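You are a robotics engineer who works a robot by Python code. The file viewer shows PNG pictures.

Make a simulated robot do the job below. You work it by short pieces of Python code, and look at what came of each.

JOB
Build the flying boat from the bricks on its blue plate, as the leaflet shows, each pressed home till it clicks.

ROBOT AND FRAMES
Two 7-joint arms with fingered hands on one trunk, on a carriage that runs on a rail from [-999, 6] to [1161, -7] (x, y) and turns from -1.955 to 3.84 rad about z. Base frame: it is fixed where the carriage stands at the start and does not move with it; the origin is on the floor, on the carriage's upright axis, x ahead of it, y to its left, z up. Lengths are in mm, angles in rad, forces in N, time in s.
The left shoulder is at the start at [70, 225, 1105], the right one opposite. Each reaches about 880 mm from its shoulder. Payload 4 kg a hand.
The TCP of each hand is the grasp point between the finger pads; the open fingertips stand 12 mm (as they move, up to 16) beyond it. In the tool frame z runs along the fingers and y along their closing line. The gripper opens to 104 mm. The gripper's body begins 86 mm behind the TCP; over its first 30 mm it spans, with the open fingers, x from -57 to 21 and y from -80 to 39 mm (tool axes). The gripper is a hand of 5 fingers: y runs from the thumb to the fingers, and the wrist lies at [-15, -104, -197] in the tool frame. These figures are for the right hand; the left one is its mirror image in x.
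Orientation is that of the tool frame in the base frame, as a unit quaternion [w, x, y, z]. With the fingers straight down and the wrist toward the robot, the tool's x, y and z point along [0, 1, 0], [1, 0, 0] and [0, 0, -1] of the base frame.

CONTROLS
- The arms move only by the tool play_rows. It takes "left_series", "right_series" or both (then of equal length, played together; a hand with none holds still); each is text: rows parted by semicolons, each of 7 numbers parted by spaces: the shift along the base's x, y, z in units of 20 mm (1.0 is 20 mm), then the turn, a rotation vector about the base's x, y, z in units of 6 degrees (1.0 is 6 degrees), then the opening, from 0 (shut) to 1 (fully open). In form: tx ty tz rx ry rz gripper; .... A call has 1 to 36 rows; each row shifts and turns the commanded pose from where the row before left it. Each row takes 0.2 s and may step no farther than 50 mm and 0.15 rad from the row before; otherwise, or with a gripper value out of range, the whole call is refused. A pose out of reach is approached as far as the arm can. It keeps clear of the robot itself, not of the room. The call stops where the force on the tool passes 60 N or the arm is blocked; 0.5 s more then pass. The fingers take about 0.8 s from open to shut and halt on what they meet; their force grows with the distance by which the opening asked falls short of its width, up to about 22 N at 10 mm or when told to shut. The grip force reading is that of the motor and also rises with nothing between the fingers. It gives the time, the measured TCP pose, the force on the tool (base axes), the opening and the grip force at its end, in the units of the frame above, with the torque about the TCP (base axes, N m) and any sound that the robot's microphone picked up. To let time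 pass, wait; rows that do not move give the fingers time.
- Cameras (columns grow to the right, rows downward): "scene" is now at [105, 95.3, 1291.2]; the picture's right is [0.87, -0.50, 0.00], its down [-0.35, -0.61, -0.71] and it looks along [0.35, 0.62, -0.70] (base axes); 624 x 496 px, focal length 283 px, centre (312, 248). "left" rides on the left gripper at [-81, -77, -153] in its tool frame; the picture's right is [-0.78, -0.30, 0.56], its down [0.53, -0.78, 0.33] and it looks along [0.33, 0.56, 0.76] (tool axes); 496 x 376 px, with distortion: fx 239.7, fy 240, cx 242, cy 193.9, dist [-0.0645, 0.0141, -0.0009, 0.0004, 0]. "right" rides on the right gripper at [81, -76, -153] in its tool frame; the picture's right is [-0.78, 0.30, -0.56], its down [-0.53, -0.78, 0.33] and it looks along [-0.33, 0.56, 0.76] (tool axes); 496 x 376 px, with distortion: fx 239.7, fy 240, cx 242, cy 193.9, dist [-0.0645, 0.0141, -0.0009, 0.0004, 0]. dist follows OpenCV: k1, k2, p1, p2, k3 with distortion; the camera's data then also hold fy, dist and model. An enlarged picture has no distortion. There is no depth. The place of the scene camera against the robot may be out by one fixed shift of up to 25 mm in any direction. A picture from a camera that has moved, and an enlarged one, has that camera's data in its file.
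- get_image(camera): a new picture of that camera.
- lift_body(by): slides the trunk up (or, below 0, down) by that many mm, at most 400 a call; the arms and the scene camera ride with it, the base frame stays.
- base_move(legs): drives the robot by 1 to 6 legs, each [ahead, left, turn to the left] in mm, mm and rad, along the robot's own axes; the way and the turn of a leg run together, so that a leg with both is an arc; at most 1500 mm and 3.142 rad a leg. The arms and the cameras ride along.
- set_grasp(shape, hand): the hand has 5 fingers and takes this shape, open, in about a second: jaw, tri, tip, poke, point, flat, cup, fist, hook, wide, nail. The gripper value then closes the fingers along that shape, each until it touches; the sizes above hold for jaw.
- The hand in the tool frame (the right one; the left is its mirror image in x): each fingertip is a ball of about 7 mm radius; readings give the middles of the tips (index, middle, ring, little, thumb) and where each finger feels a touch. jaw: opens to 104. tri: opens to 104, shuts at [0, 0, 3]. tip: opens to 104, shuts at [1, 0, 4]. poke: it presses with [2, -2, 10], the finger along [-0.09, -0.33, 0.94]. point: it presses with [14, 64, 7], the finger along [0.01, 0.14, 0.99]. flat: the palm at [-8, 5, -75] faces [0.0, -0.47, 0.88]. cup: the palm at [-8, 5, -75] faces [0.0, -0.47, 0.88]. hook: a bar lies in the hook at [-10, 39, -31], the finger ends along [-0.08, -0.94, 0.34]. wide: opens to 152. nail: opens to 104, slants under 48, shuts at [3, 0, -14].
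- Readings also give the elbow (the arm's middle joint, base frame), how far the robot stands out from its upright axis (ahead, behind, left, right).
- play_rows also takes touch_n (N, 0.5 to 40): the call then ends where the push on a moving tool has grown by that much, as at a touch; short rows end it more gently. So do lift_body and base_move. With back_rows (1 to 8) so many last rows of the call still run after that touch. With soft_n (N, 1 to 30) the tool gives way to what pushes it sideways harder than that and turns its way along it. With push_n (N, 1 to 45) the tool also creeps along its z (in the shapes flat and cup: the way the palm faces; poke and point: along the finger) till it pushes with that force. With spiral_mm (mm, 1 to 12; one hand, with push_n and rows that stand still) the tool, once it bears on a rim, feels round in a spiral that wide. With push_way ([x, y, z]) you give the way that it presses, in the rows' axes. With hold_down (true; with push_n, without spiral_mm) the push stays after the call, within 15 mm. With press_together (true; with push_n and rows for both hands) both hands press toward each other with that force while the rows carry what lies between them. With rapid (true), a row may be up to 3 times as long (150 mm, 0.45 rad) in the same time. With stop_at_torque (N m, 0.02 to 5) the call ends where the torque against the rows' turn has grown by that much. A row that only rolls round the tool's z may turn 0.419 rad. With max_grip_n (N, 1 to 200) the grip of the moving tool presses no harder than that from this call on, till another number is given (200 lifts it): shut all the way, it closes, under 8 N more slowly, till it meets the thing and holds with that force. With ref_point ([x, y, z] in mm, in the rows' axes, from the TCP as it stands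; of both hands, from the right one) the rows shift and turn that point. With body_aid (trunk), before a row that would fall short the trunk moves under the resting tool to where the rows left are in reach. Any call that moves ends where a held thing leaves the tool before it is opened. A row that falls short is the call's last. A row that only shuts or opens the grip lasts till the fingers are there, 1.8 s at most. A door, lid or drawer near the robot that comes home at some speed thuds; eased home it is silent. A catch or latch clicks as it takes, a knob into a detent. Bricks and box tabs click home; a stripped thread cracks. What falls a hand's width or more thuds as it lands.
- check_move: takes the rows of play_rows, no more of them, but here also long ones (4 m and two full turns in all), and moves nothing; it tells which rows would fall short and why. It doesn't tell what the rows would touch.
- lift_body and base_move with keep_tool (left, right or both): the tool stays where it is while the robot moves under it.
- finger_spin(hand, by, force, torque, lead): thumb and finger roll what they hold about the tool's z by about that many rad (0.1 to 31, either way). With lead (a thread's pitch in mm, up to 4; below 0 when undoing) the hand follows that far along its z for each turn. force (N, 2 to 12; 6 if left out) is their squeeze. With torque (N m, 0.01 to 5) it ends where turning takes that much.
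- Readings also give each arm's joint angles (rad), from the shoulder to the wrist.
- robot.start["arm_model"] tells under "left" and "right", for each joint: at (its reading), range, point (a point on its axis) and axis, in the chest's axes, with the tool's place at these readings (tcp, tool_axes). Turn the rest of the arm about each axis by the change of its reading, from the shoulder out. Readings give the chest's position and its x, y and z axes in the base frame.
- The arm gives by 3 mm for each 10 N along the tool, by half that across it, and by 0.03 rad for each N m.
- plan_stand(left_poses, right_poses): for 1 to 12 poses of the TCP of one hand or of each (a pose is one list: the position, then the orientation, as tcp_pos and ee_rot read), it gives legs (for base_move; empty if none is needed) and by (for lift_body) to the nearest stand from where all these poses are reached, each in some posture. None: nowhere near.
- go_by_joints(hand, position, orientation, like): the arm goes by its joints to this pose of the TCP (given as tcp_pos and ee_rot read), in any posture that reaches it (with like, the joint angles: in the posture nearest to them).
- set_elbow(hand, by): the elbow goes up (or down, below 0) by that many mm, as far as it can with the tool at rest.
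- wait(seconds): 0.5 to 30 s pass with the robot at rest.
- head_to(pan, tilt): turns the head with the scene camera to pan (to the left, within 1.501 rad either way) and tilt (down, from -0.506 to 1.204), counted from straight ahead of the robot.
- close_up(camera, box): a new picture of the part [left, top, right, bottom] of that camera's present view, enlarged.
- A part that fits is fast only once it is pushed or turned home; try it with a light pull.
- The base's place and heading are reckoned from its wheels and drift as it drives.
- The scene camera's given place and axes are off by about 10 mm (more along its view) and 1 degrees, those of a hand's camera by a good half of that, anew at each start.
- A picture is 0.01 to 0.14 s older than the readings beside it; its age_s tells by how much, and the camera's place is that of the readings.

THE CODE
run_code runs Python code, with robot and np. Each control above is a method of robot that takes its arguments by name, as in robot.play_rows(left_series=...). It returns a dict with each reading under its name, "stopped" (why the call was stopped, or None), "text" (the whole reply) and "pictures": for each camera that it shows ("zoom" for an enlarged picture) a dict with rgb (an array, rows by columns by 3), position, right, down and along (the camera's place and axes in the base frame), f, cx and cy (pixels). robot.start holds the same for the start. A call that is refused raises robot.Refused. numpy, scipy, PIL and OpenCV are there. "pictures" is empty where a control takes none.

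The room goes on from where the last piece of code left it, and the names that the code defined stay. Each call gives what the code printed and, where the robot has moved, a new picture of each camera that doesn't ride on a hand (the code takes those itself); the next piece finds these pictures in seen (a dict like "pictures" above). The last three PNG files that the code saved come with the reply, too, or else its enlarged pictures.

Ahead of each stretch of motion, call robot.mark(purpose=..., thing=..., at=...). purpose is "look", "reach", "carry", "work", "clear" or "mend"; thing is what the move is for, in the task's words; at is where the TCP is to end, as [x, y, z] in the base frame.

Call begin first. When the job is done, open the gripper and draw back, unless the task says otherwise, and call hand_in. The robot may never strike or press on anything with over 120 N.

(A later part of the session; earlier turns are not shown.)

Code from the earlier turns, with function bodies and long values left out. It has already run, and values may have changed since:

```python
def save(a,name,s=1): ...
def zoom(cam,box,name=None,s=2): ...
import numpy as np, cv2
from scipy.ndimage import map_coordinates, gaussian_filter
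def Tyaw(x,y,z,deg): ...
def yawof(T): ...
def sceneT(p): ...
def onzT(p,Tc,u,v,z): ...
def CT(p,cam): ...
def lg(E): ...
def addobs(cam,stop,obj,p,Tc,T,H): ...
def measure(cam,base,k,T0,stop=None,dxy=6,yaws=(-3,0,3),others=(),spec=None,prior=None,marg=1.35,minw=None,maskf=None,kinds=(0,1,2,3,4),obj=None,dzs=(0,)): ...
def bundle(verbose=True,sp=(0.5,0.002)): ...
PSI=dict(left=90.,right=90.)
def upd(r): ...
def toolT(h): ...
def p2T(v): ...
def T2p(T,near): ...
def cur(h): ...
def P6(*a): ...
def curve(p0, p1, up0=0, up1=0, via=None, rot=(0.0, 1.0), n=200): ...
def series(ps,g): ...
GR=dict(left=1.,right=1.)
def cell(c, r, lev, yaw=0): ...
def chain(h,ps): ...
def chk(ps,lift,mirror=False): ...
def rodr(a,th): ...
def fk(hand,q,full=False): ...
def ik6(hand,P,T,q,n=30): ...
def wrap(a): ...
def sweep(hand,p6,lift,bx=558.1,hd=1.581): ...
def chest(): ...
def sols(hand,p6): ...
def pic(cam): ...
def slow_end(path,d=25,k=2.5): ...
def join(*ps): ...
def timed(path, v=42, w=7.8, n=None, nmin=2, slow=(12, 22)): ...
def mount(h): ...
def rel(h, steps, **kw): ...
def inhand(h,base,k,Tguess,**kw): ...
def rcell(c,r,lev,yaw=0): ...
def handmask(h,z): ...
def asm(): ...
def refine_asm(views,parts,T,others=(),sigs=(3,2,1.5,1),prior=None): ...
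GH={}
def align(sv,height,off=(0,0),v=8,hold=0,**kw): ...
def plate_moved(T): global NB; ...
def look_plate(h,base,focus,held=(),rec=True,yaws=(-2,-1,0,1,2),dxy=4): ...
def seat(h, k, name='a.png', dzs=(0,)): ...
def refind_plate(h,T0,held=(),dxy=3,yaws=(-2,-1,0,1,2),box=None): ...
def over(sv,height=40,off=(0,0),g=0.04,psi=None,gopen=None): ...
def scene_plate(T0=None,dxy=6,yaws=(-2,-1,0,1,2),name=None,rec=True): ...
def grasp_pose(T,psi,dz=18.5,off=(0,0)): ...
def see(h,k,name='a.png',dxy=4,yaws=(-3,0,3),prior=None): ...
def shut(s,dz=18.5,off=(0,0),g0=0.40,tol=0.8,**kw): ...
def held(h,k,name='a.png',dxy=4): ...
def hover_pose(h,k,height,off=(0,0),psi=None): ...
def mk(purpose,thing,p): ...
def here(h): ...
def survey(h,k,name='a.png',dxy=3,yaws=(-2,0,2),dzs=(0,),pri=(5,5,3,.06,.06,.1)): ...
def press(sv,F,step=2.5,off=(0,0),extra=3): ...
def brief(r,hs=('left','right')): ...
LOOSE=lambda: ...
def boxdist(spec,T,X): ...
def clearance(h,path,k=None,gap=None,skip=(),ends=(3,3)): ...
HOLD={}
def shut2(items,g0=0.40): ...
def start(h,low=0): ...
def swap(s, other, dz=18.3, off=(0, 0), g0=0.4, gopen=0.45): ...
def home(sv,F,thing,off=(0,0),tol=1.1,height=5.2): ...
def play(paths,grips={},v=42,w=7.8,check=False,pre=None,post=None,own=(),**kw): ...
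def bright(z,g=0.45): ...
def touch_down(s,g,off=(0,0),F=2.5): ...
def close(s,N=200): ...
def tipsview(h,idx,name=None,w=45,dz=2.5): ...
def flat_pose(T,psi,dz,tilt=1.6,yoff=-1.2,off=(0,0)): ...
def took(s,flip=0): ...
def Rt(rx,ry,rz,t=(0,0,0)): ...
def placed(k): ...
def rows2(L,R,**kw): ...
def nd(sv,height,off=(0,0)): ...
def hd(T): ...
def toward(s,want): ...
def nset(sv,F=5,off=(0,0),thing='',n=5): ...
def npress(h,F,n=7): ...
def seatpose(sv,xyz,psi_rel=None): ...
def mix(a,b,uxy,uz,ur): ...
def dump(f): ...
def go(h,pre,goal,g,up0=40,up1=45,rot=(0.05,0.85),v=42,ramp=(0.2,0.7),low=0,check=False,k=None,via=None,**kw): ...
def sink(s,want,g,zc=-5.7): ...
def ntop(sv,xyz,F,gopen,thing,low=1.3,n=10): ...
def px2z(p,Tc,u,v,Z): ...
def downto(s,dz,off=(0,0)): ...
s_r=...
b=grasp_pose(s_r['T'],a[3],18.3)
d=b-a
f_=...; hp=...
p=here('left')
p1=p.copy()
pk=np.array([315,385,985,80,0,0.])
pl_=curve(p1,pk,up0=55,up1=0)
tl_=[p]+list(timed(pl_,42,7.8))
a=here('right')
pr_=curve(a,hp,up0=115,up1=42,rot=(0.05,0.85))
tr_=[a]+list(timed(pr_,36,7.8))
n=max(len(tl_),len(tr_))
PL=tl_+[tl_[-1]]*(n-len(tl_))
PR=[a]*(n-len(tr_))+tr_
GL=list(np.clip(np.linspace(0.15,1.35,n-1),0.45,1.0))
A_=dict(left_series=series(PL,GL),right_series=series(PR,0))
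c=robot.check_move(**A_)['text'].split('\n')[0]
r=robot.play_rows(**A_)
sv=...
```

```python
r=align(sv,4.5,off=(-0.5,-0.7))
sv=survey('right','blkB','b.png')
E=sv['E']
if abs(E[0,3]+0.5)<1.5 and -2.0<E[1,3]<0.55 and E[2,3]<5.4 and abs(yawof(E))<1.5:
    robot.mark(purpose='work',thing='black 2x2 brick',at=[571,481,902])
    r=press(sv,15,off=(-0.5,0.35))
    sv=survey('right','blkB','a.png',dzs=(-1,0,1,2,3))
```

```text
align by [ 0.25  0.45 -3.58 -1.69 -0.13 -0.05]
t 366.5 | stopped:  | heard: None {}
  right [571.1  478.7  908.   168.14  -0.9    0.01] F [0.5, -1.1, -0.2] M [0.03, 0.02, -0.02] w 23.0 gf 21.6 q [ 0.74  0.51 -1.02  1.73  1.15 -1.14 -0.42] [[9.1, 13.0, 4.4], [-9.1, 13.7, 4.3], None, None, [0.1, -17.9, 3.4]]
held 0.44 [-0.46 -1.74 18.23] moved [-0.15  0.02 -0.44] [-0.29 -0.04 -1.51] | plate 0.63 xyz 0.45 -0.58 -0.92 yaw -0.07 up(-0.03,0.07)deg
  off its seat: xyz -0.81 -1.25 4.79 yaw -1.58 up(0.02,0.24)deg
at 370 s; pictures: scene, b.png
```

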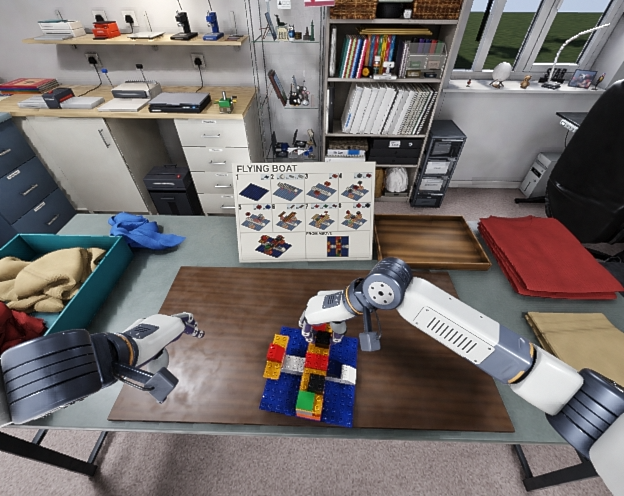

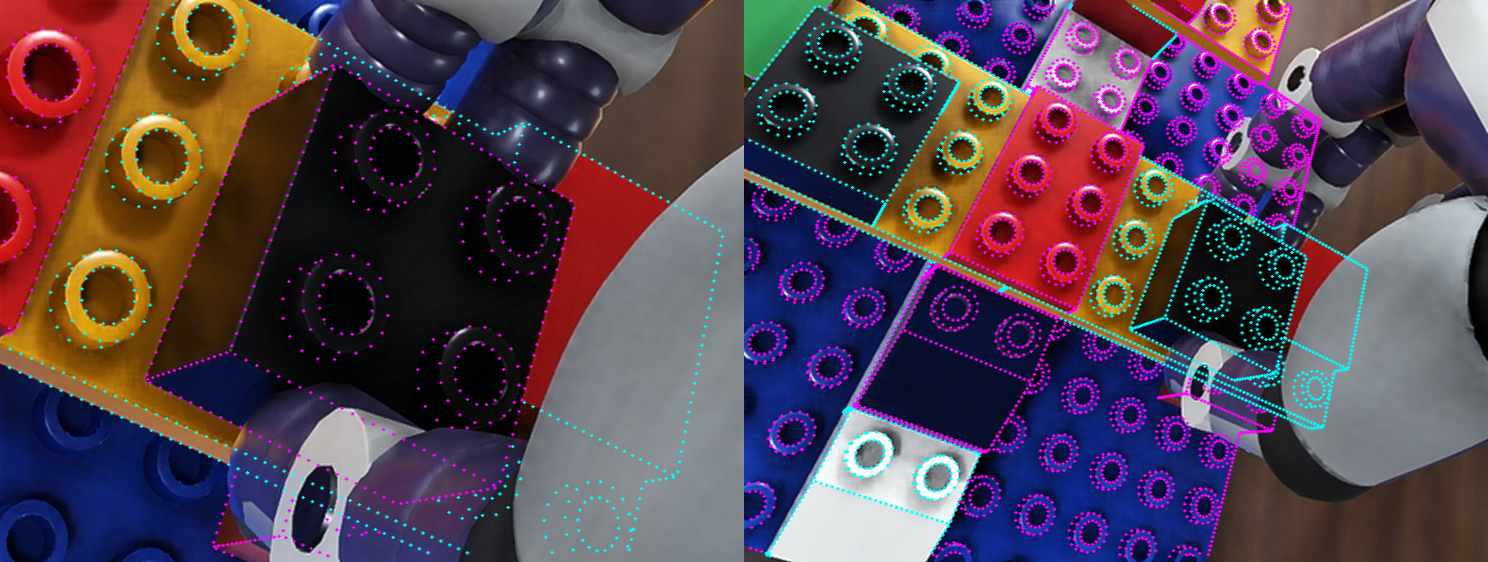

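```python
robot.mark(purpose='work',thing='black 2x2 brick',at=[571,481,902])
d,dy=nd(sv,sv['E'][2,3],(-0.55,0.3)); print(d,dy)
r=rel('right',[(d[0]*.3,d[1]*.3,-0.8,0,0,dy*.7,0),(d[0]*.45,d[1]*.45,-0.4,0,0,dy*.2,0),(d[0]*.25,d[1]*.25,-0.6,0)]+[(0,0,-1.2,0)]*5,touch_n=5)
sv=survey('right','blkB','b.png')
E=sv['E']; b_=(3.25-E[2,3])/0.97
print('bias-corrected',E[0,3]+0.6*b_,E[1,3]-0.5*b_)
if E[2,3]<2.9 and np.hypot(E[0,3]+0.6*b_,E[1,3]-0.5*b_)<0.6:
    r=rel('right',[(0,0,-2.2,0)]*8,touch_n=16)
    sv=survey('right','blkB','a.png',dzs=(-1,0,1,2))
```

```text
[ 0.5   1.49 -0.  ] 1.5817914214337145
t 372.5 | stopped: stopped in row 8 (right hand): the force on the tool changed by as much as was asked; the  | heard: None {}
  right [570.4  481.1  904.3  169.45  -0.81   0.07] F [-0.2, 0.2, 1.8] M [0.0, 0.01, -0.02] w 23.0 gf 22.0 q [ 0.75  0.5  -1.02  1.72  1.17 -1.14 -0.46] [[9.8, 12.8, 4.2], [-9.1, 14.3, 4.0], None, None, [1.1, -17.9, 2.2]]
held 0.42 [-0.72 -1.65 18.3 ] moved [-0.08  0.26 -0.07] [ 0.16 -0.1   0.22] | plate 0.63 xyz 0.12 -1.43 0.04 yaw 0.04 up(-0.08,0.07)deg
  off its seat: xyz -0.43 0.50 2.07 yaw -0.09 up(-0.09,0.03)deg
bias-corrected 0.3030338047379765 -0.10402627259390407
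t 379.6 | stopped: stopped in row 8 (right hand): the force on the tool changed by as much as was asked; the  | heard: click {}
  right [571.5  482.6  899.7  169.29  -0.85   0.49] F [-0.1, 1.0, 3.7] M [0.0, -0.03, -0.04] w 23.4 gf 21.9 q [ 0.74  0.5  -1.02  1.7   1.17 -1.13 -0.47] [[9.3, 13.2, 4.1], [-8.2, 14.1, 2.9], None, None, [1.2, -18.1, 3.0]]
held 0.40 [-0.52 -1.66 17.96] moved [ 0.   -0.19  0.34] [ 0.27  0.14 -0.17] | plate 0.63 xyz -0.90 -0.18 1.24 yaw 0.09 up(-0.13,0.05)deg
  off its seat: xyz -0.58 0.64 -1.15 yaw -0.34 up(0.45,-0.17)deg
at 383 s; pictures: scene, b.png, a.png
```

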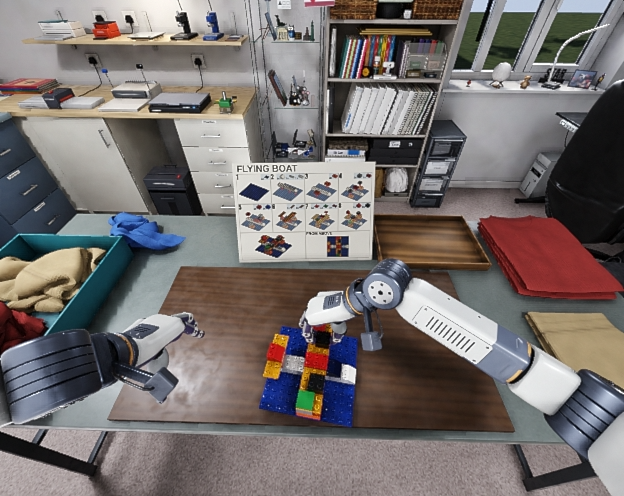

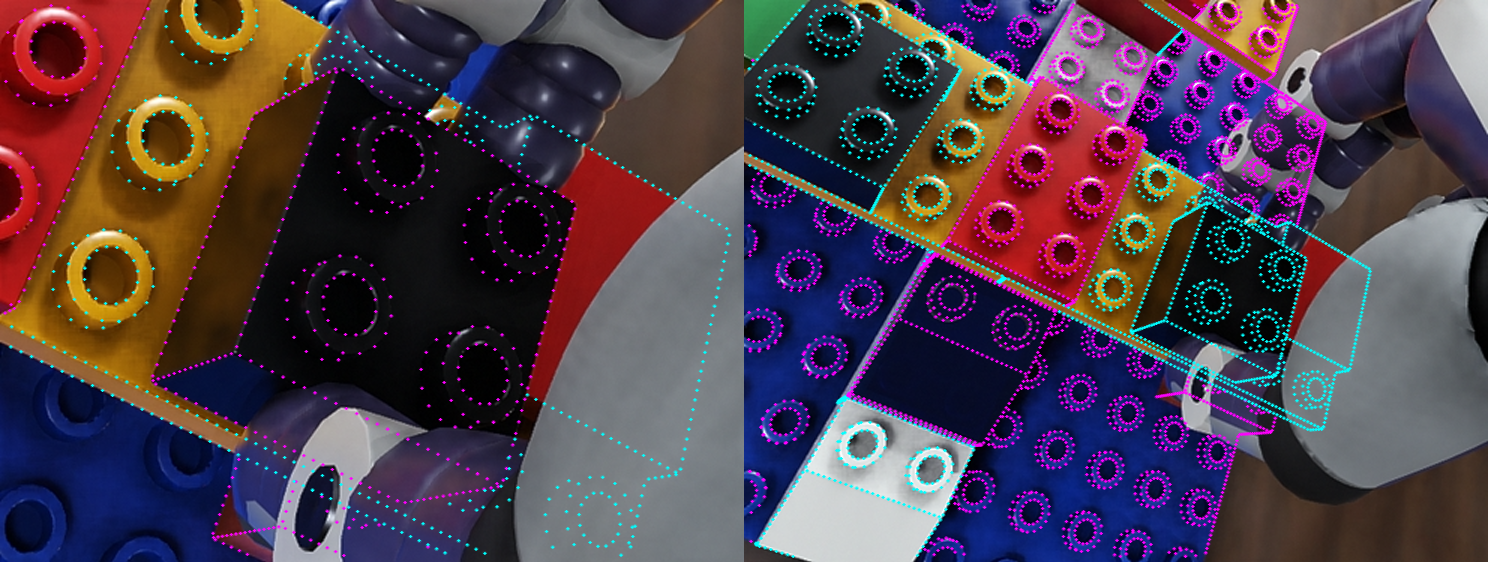

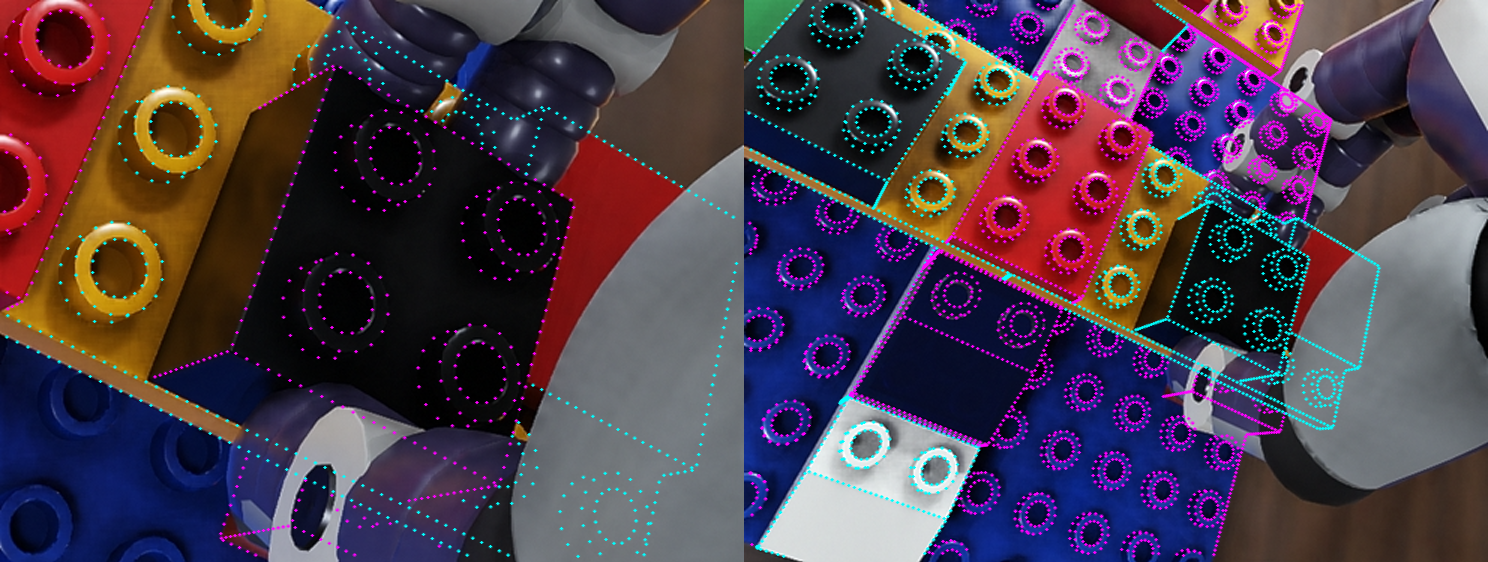

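```python
placed('blkB'); HOLD['right']=None
pk=np.array([770,450,990,165,0,0.])
kw=dict(up0=60,up1=0,low=1.6,ramp=(0.3,0.9))
pre_=[(1.6,0.45),(0,0.45),(9,0.45)]
c=go('right',pre_,pk,1.0,check=True,**kw); print(c)
assert 'every row' in c
mk('clear','flying boat',pk)
r=go('right',pre_,pk,1.0,**kw)
scene_plate()
z1=zoom('scene',[250,310,370,430],'a.png',2)
z2=zoom('scene',[232,158,378,264],'b.png',2)
R=pic('right'); save(R['rgb'],'c.png',2)
```

```text
[[570.9 483.6 900.6 169.4]
 [570.9 483.6 902.2 169.4]
 [570.9 483.6 902.2 169.4]
 [570.9 483.6 911.2 169.4]
 [574.4 483.1 926.4 169.2]
 [595.8 479.4 948.5 168. ]
 [632.5 473.2 965.2 166.3]
 [671.4 466.7 975.7 165.4]
 [710.9 460.  982.9 165. ]
 [738.1 455.4 986.6 165. ]
 [752.2 453.  988.2 165. ]
 [763.6 451.1 989.4 165. ]
 [770.  450.  990.  165. ]]
['blkB 9.6 (tip at 3 of 229)']
every row is in reach
t 389.6 | stopped:  | heard: None {}
  right [771.   448.6  988.3  165.46  -0.2   -0.3 ] F [-0.6, 0.6, -0.1] M [-0.01, -0.01, -0.01] w 101.1 gf 0.0 q [ 0.63  1.07 -0.73  1.99  1.56 -1.17 -0.64] 
scene: plate xyz 549.80 436.69 834.76 yaw -9.00 up(-0.01,0.09)deg 0.65
at 395 s; pictures: scene, a.png, b.png, c.png
```

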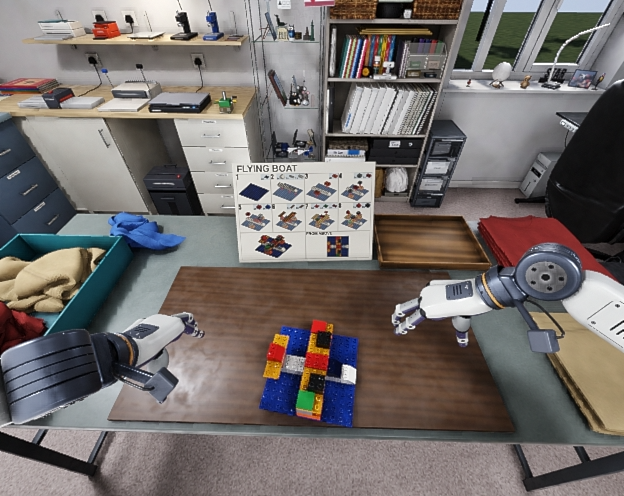

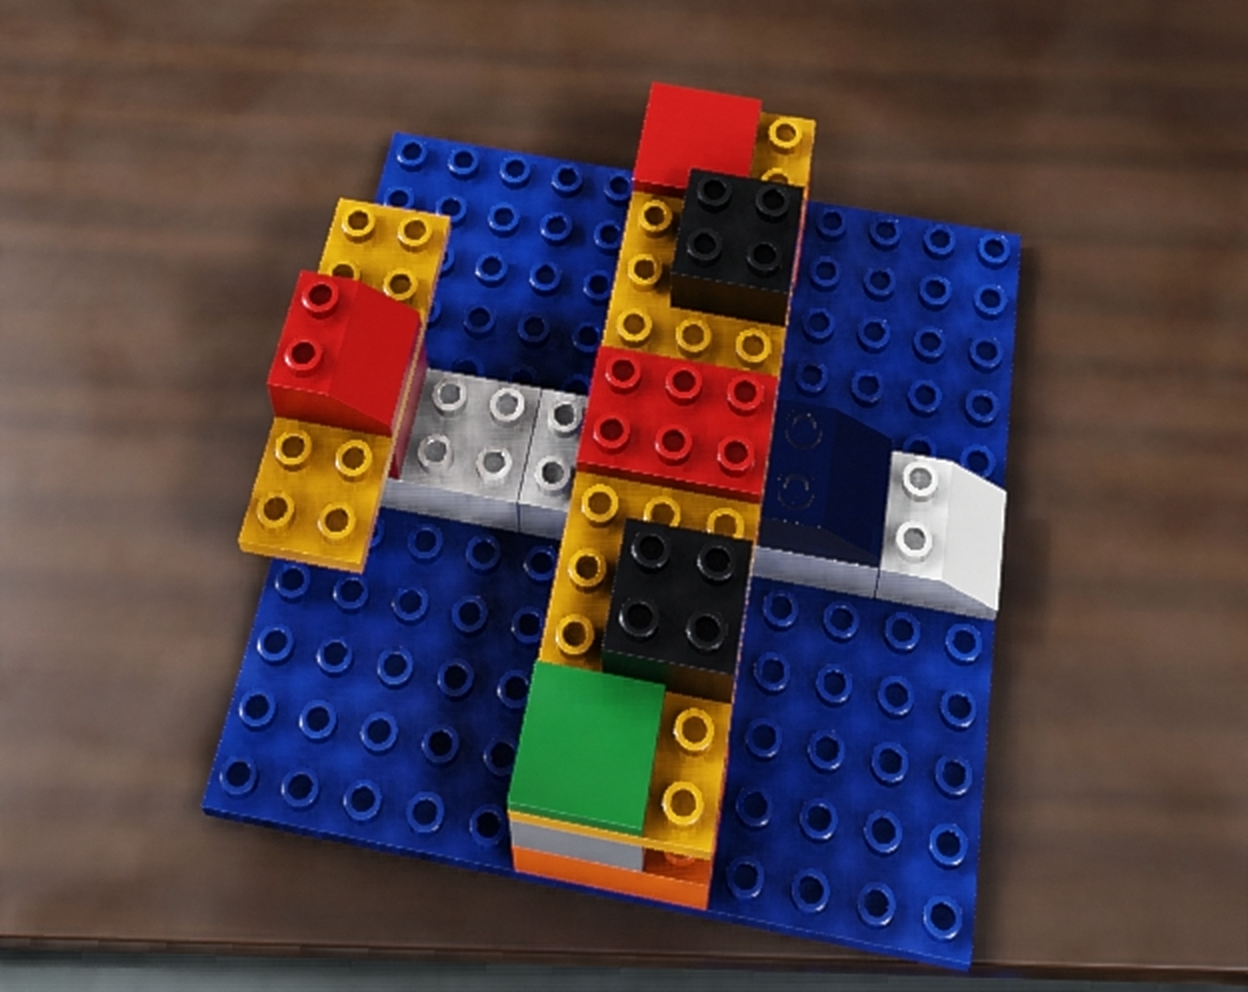

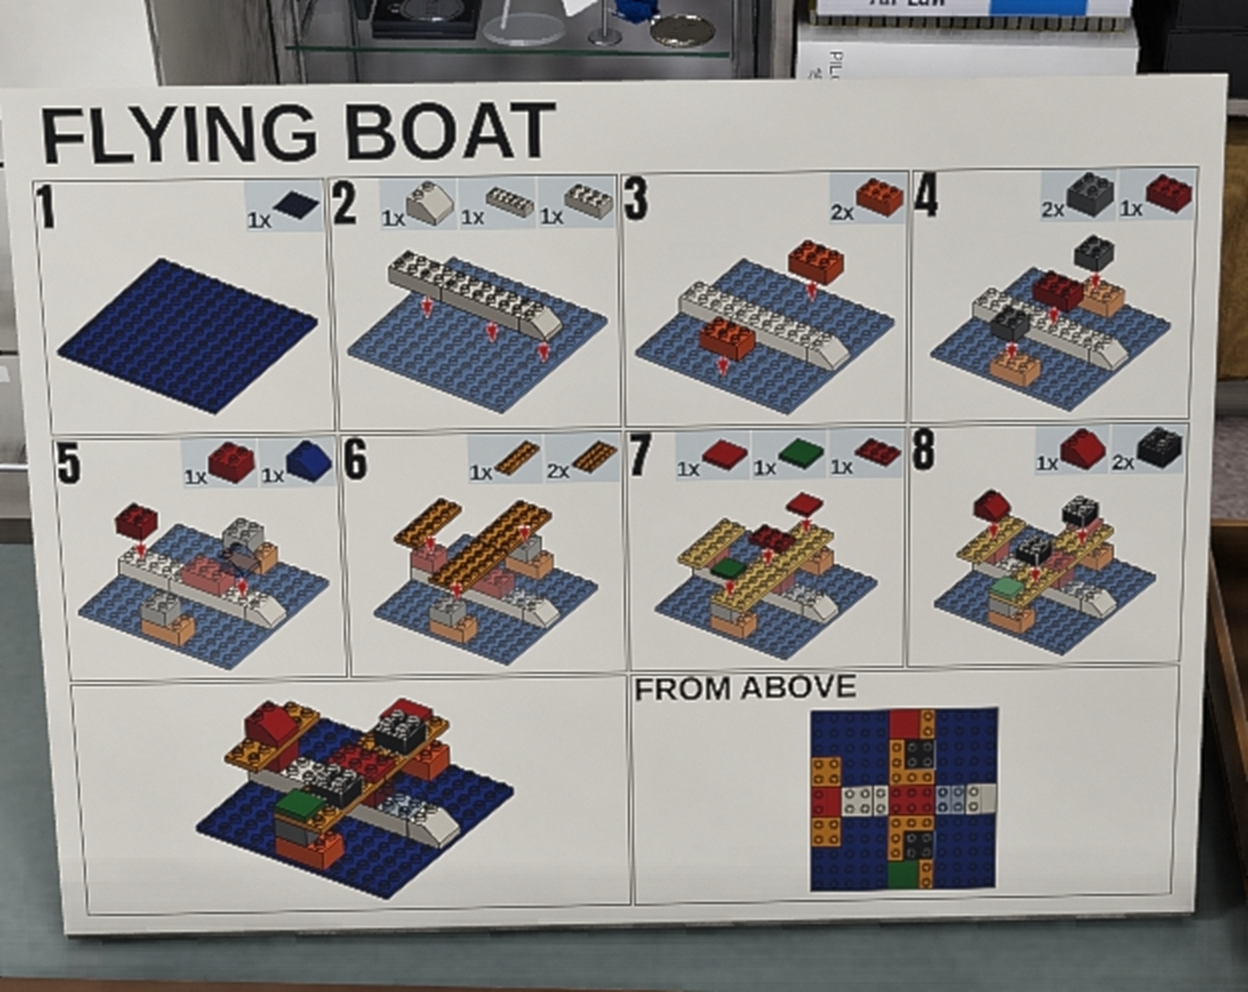

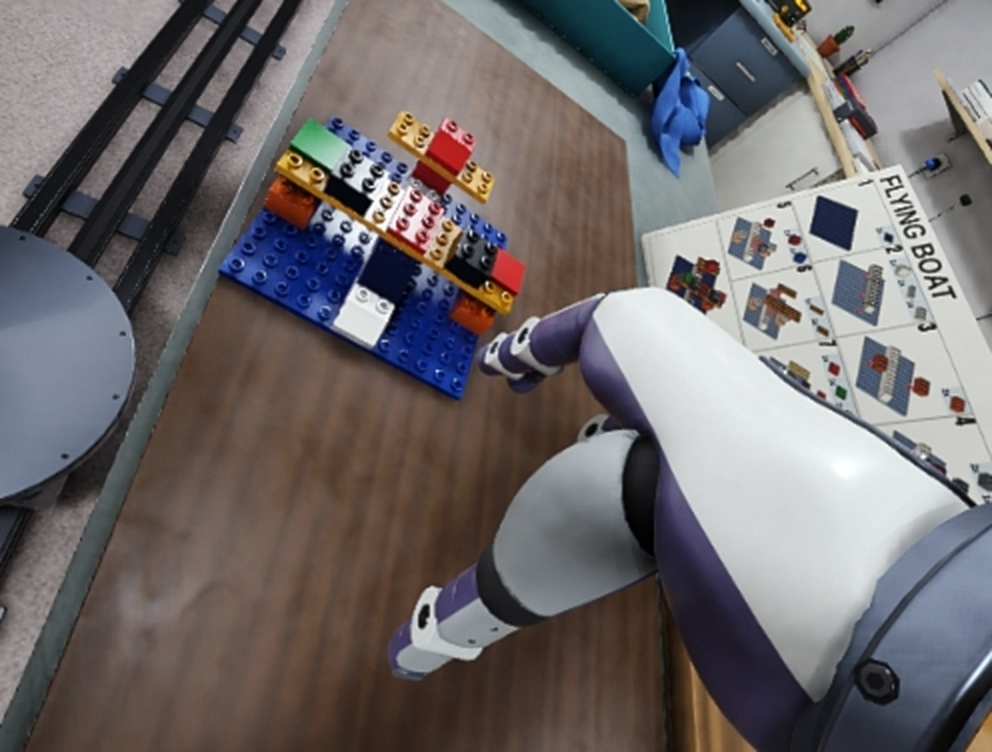

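```python
z1=zoom('right',[105,45,275,205],'a.png',2)
za=zoom('scene',[252,229,296,266],None,2); zb=zoom('scene',[322,229,356,264],None,2); zc=zoom('scene',[338,205,372,237],None,2)
im=np.hstack([za['rgb'],zb['rgb'],zc['rgb']]); save(im,'b.png',1)
Lp=pic('left'); save(Lp['rgb'],'c.png',2)
```

```text
at 401 s; pictures: a.png, b.png, c.png
```

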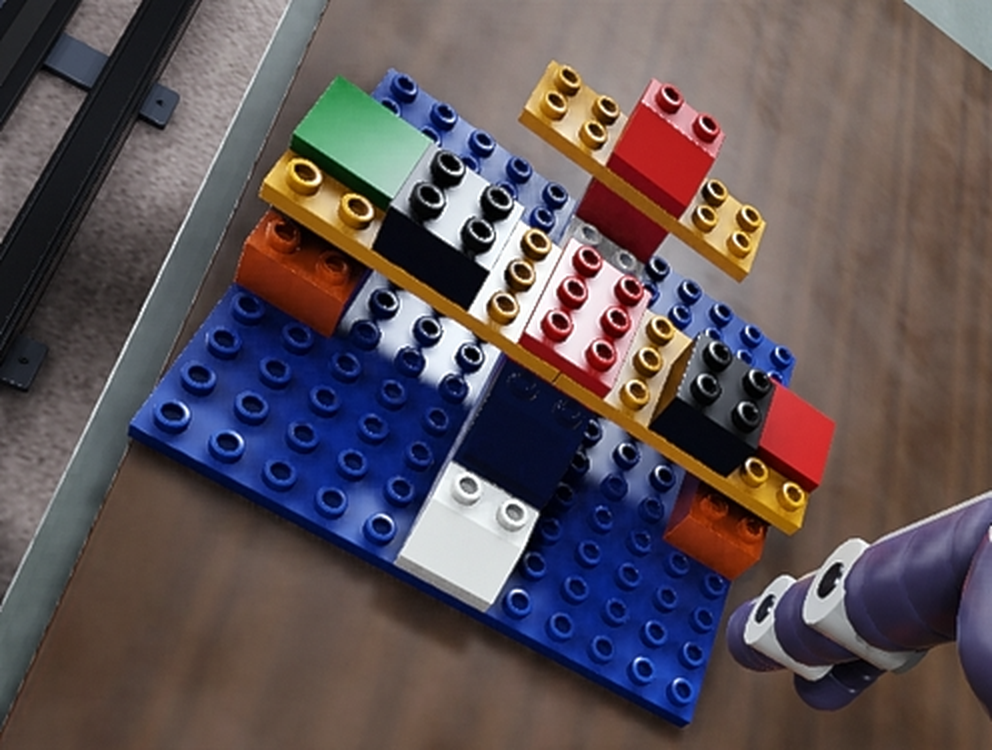

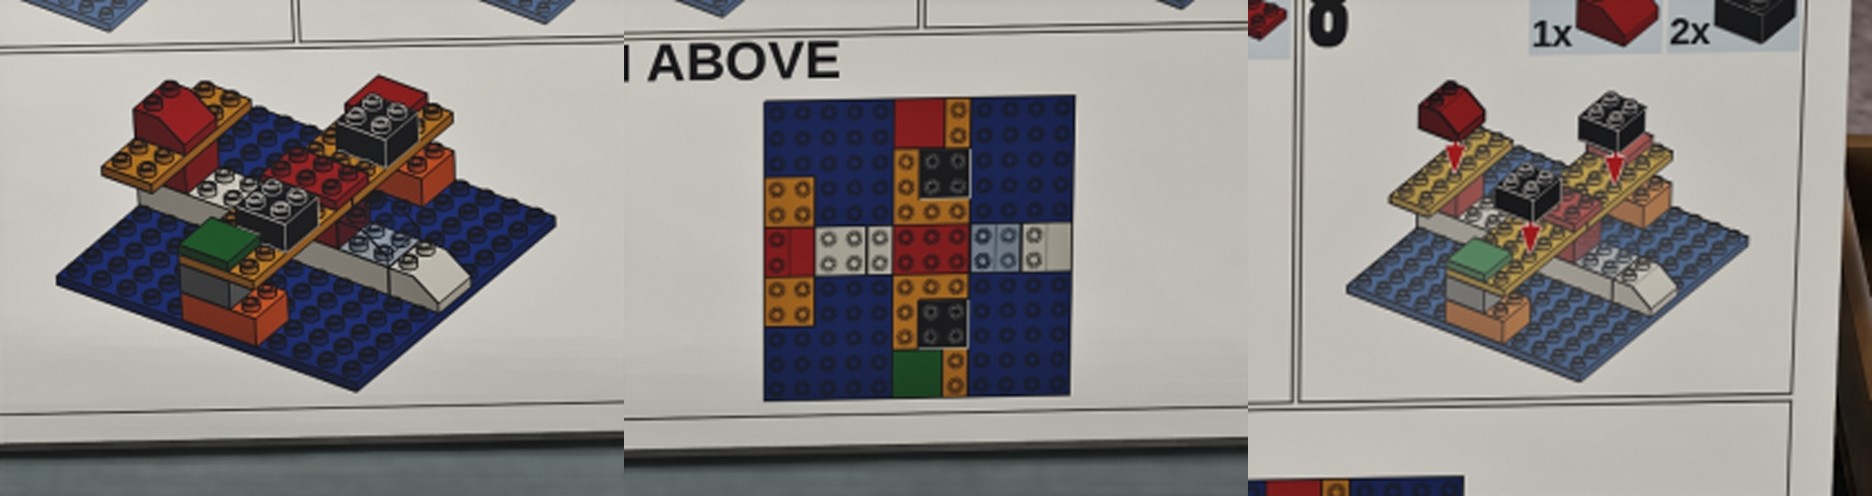

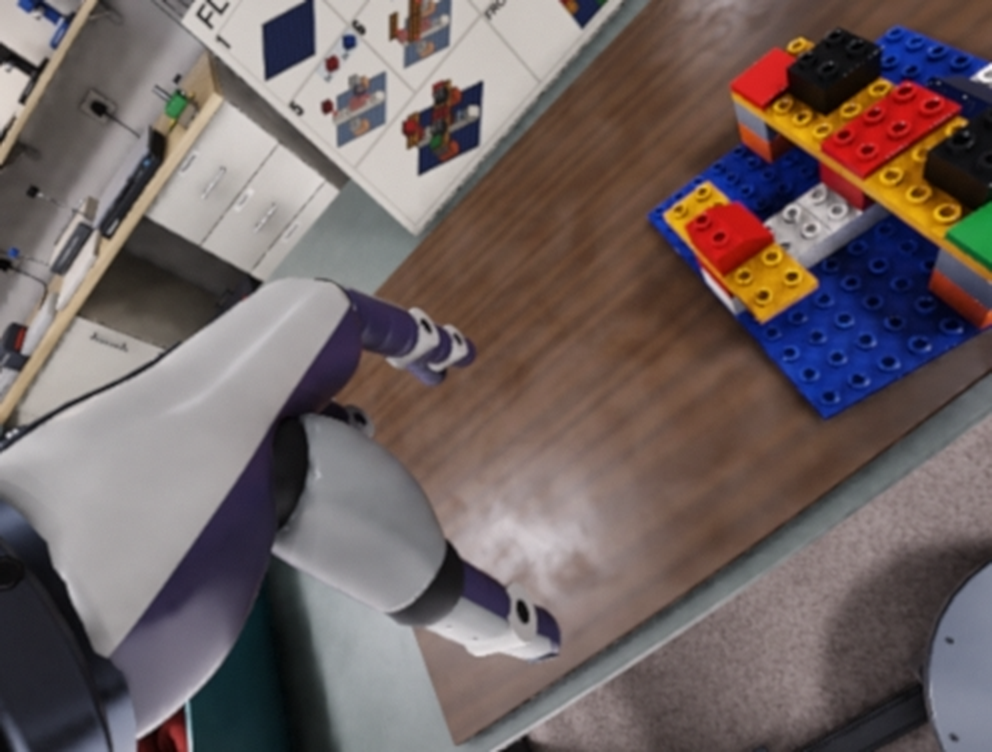

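```python
z1=zoom('left',[320,10,496,215],'a.png',2)
A0=pic('scene')['rgb'].astype(float)
scene_plate()
A1=pic('scene')['rgb'].astype(float)
D=gaussian_filter(np.abs(A1-A0).mean(2),1.5); print(D.max(),np.unravel_index(D.argmax(),D.shape),np.median(D))
```

```text
scene: plate xyz 549.69 436.67 834.83 yaw -9.00 up(0.00,0.08)deg 0.64
12.36331580600449 (np.int64(31), np.int64(485)) 0.8688019887747634
at 407 s; pictures: a.png
```

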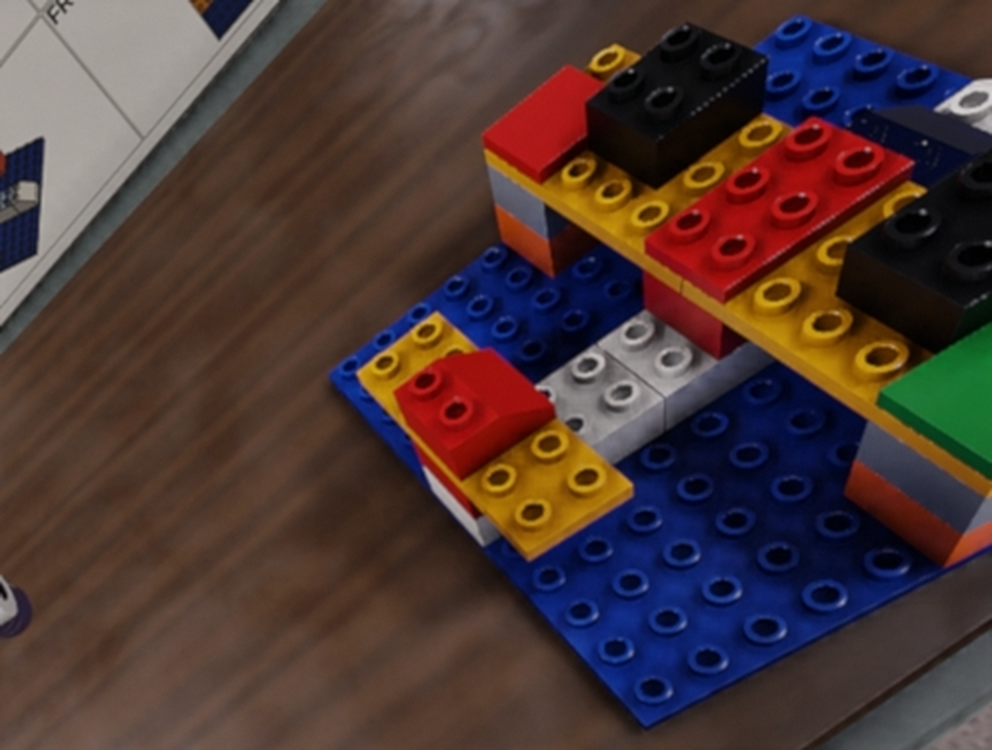

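Request:
hand_in()

```text
Handed in.
```

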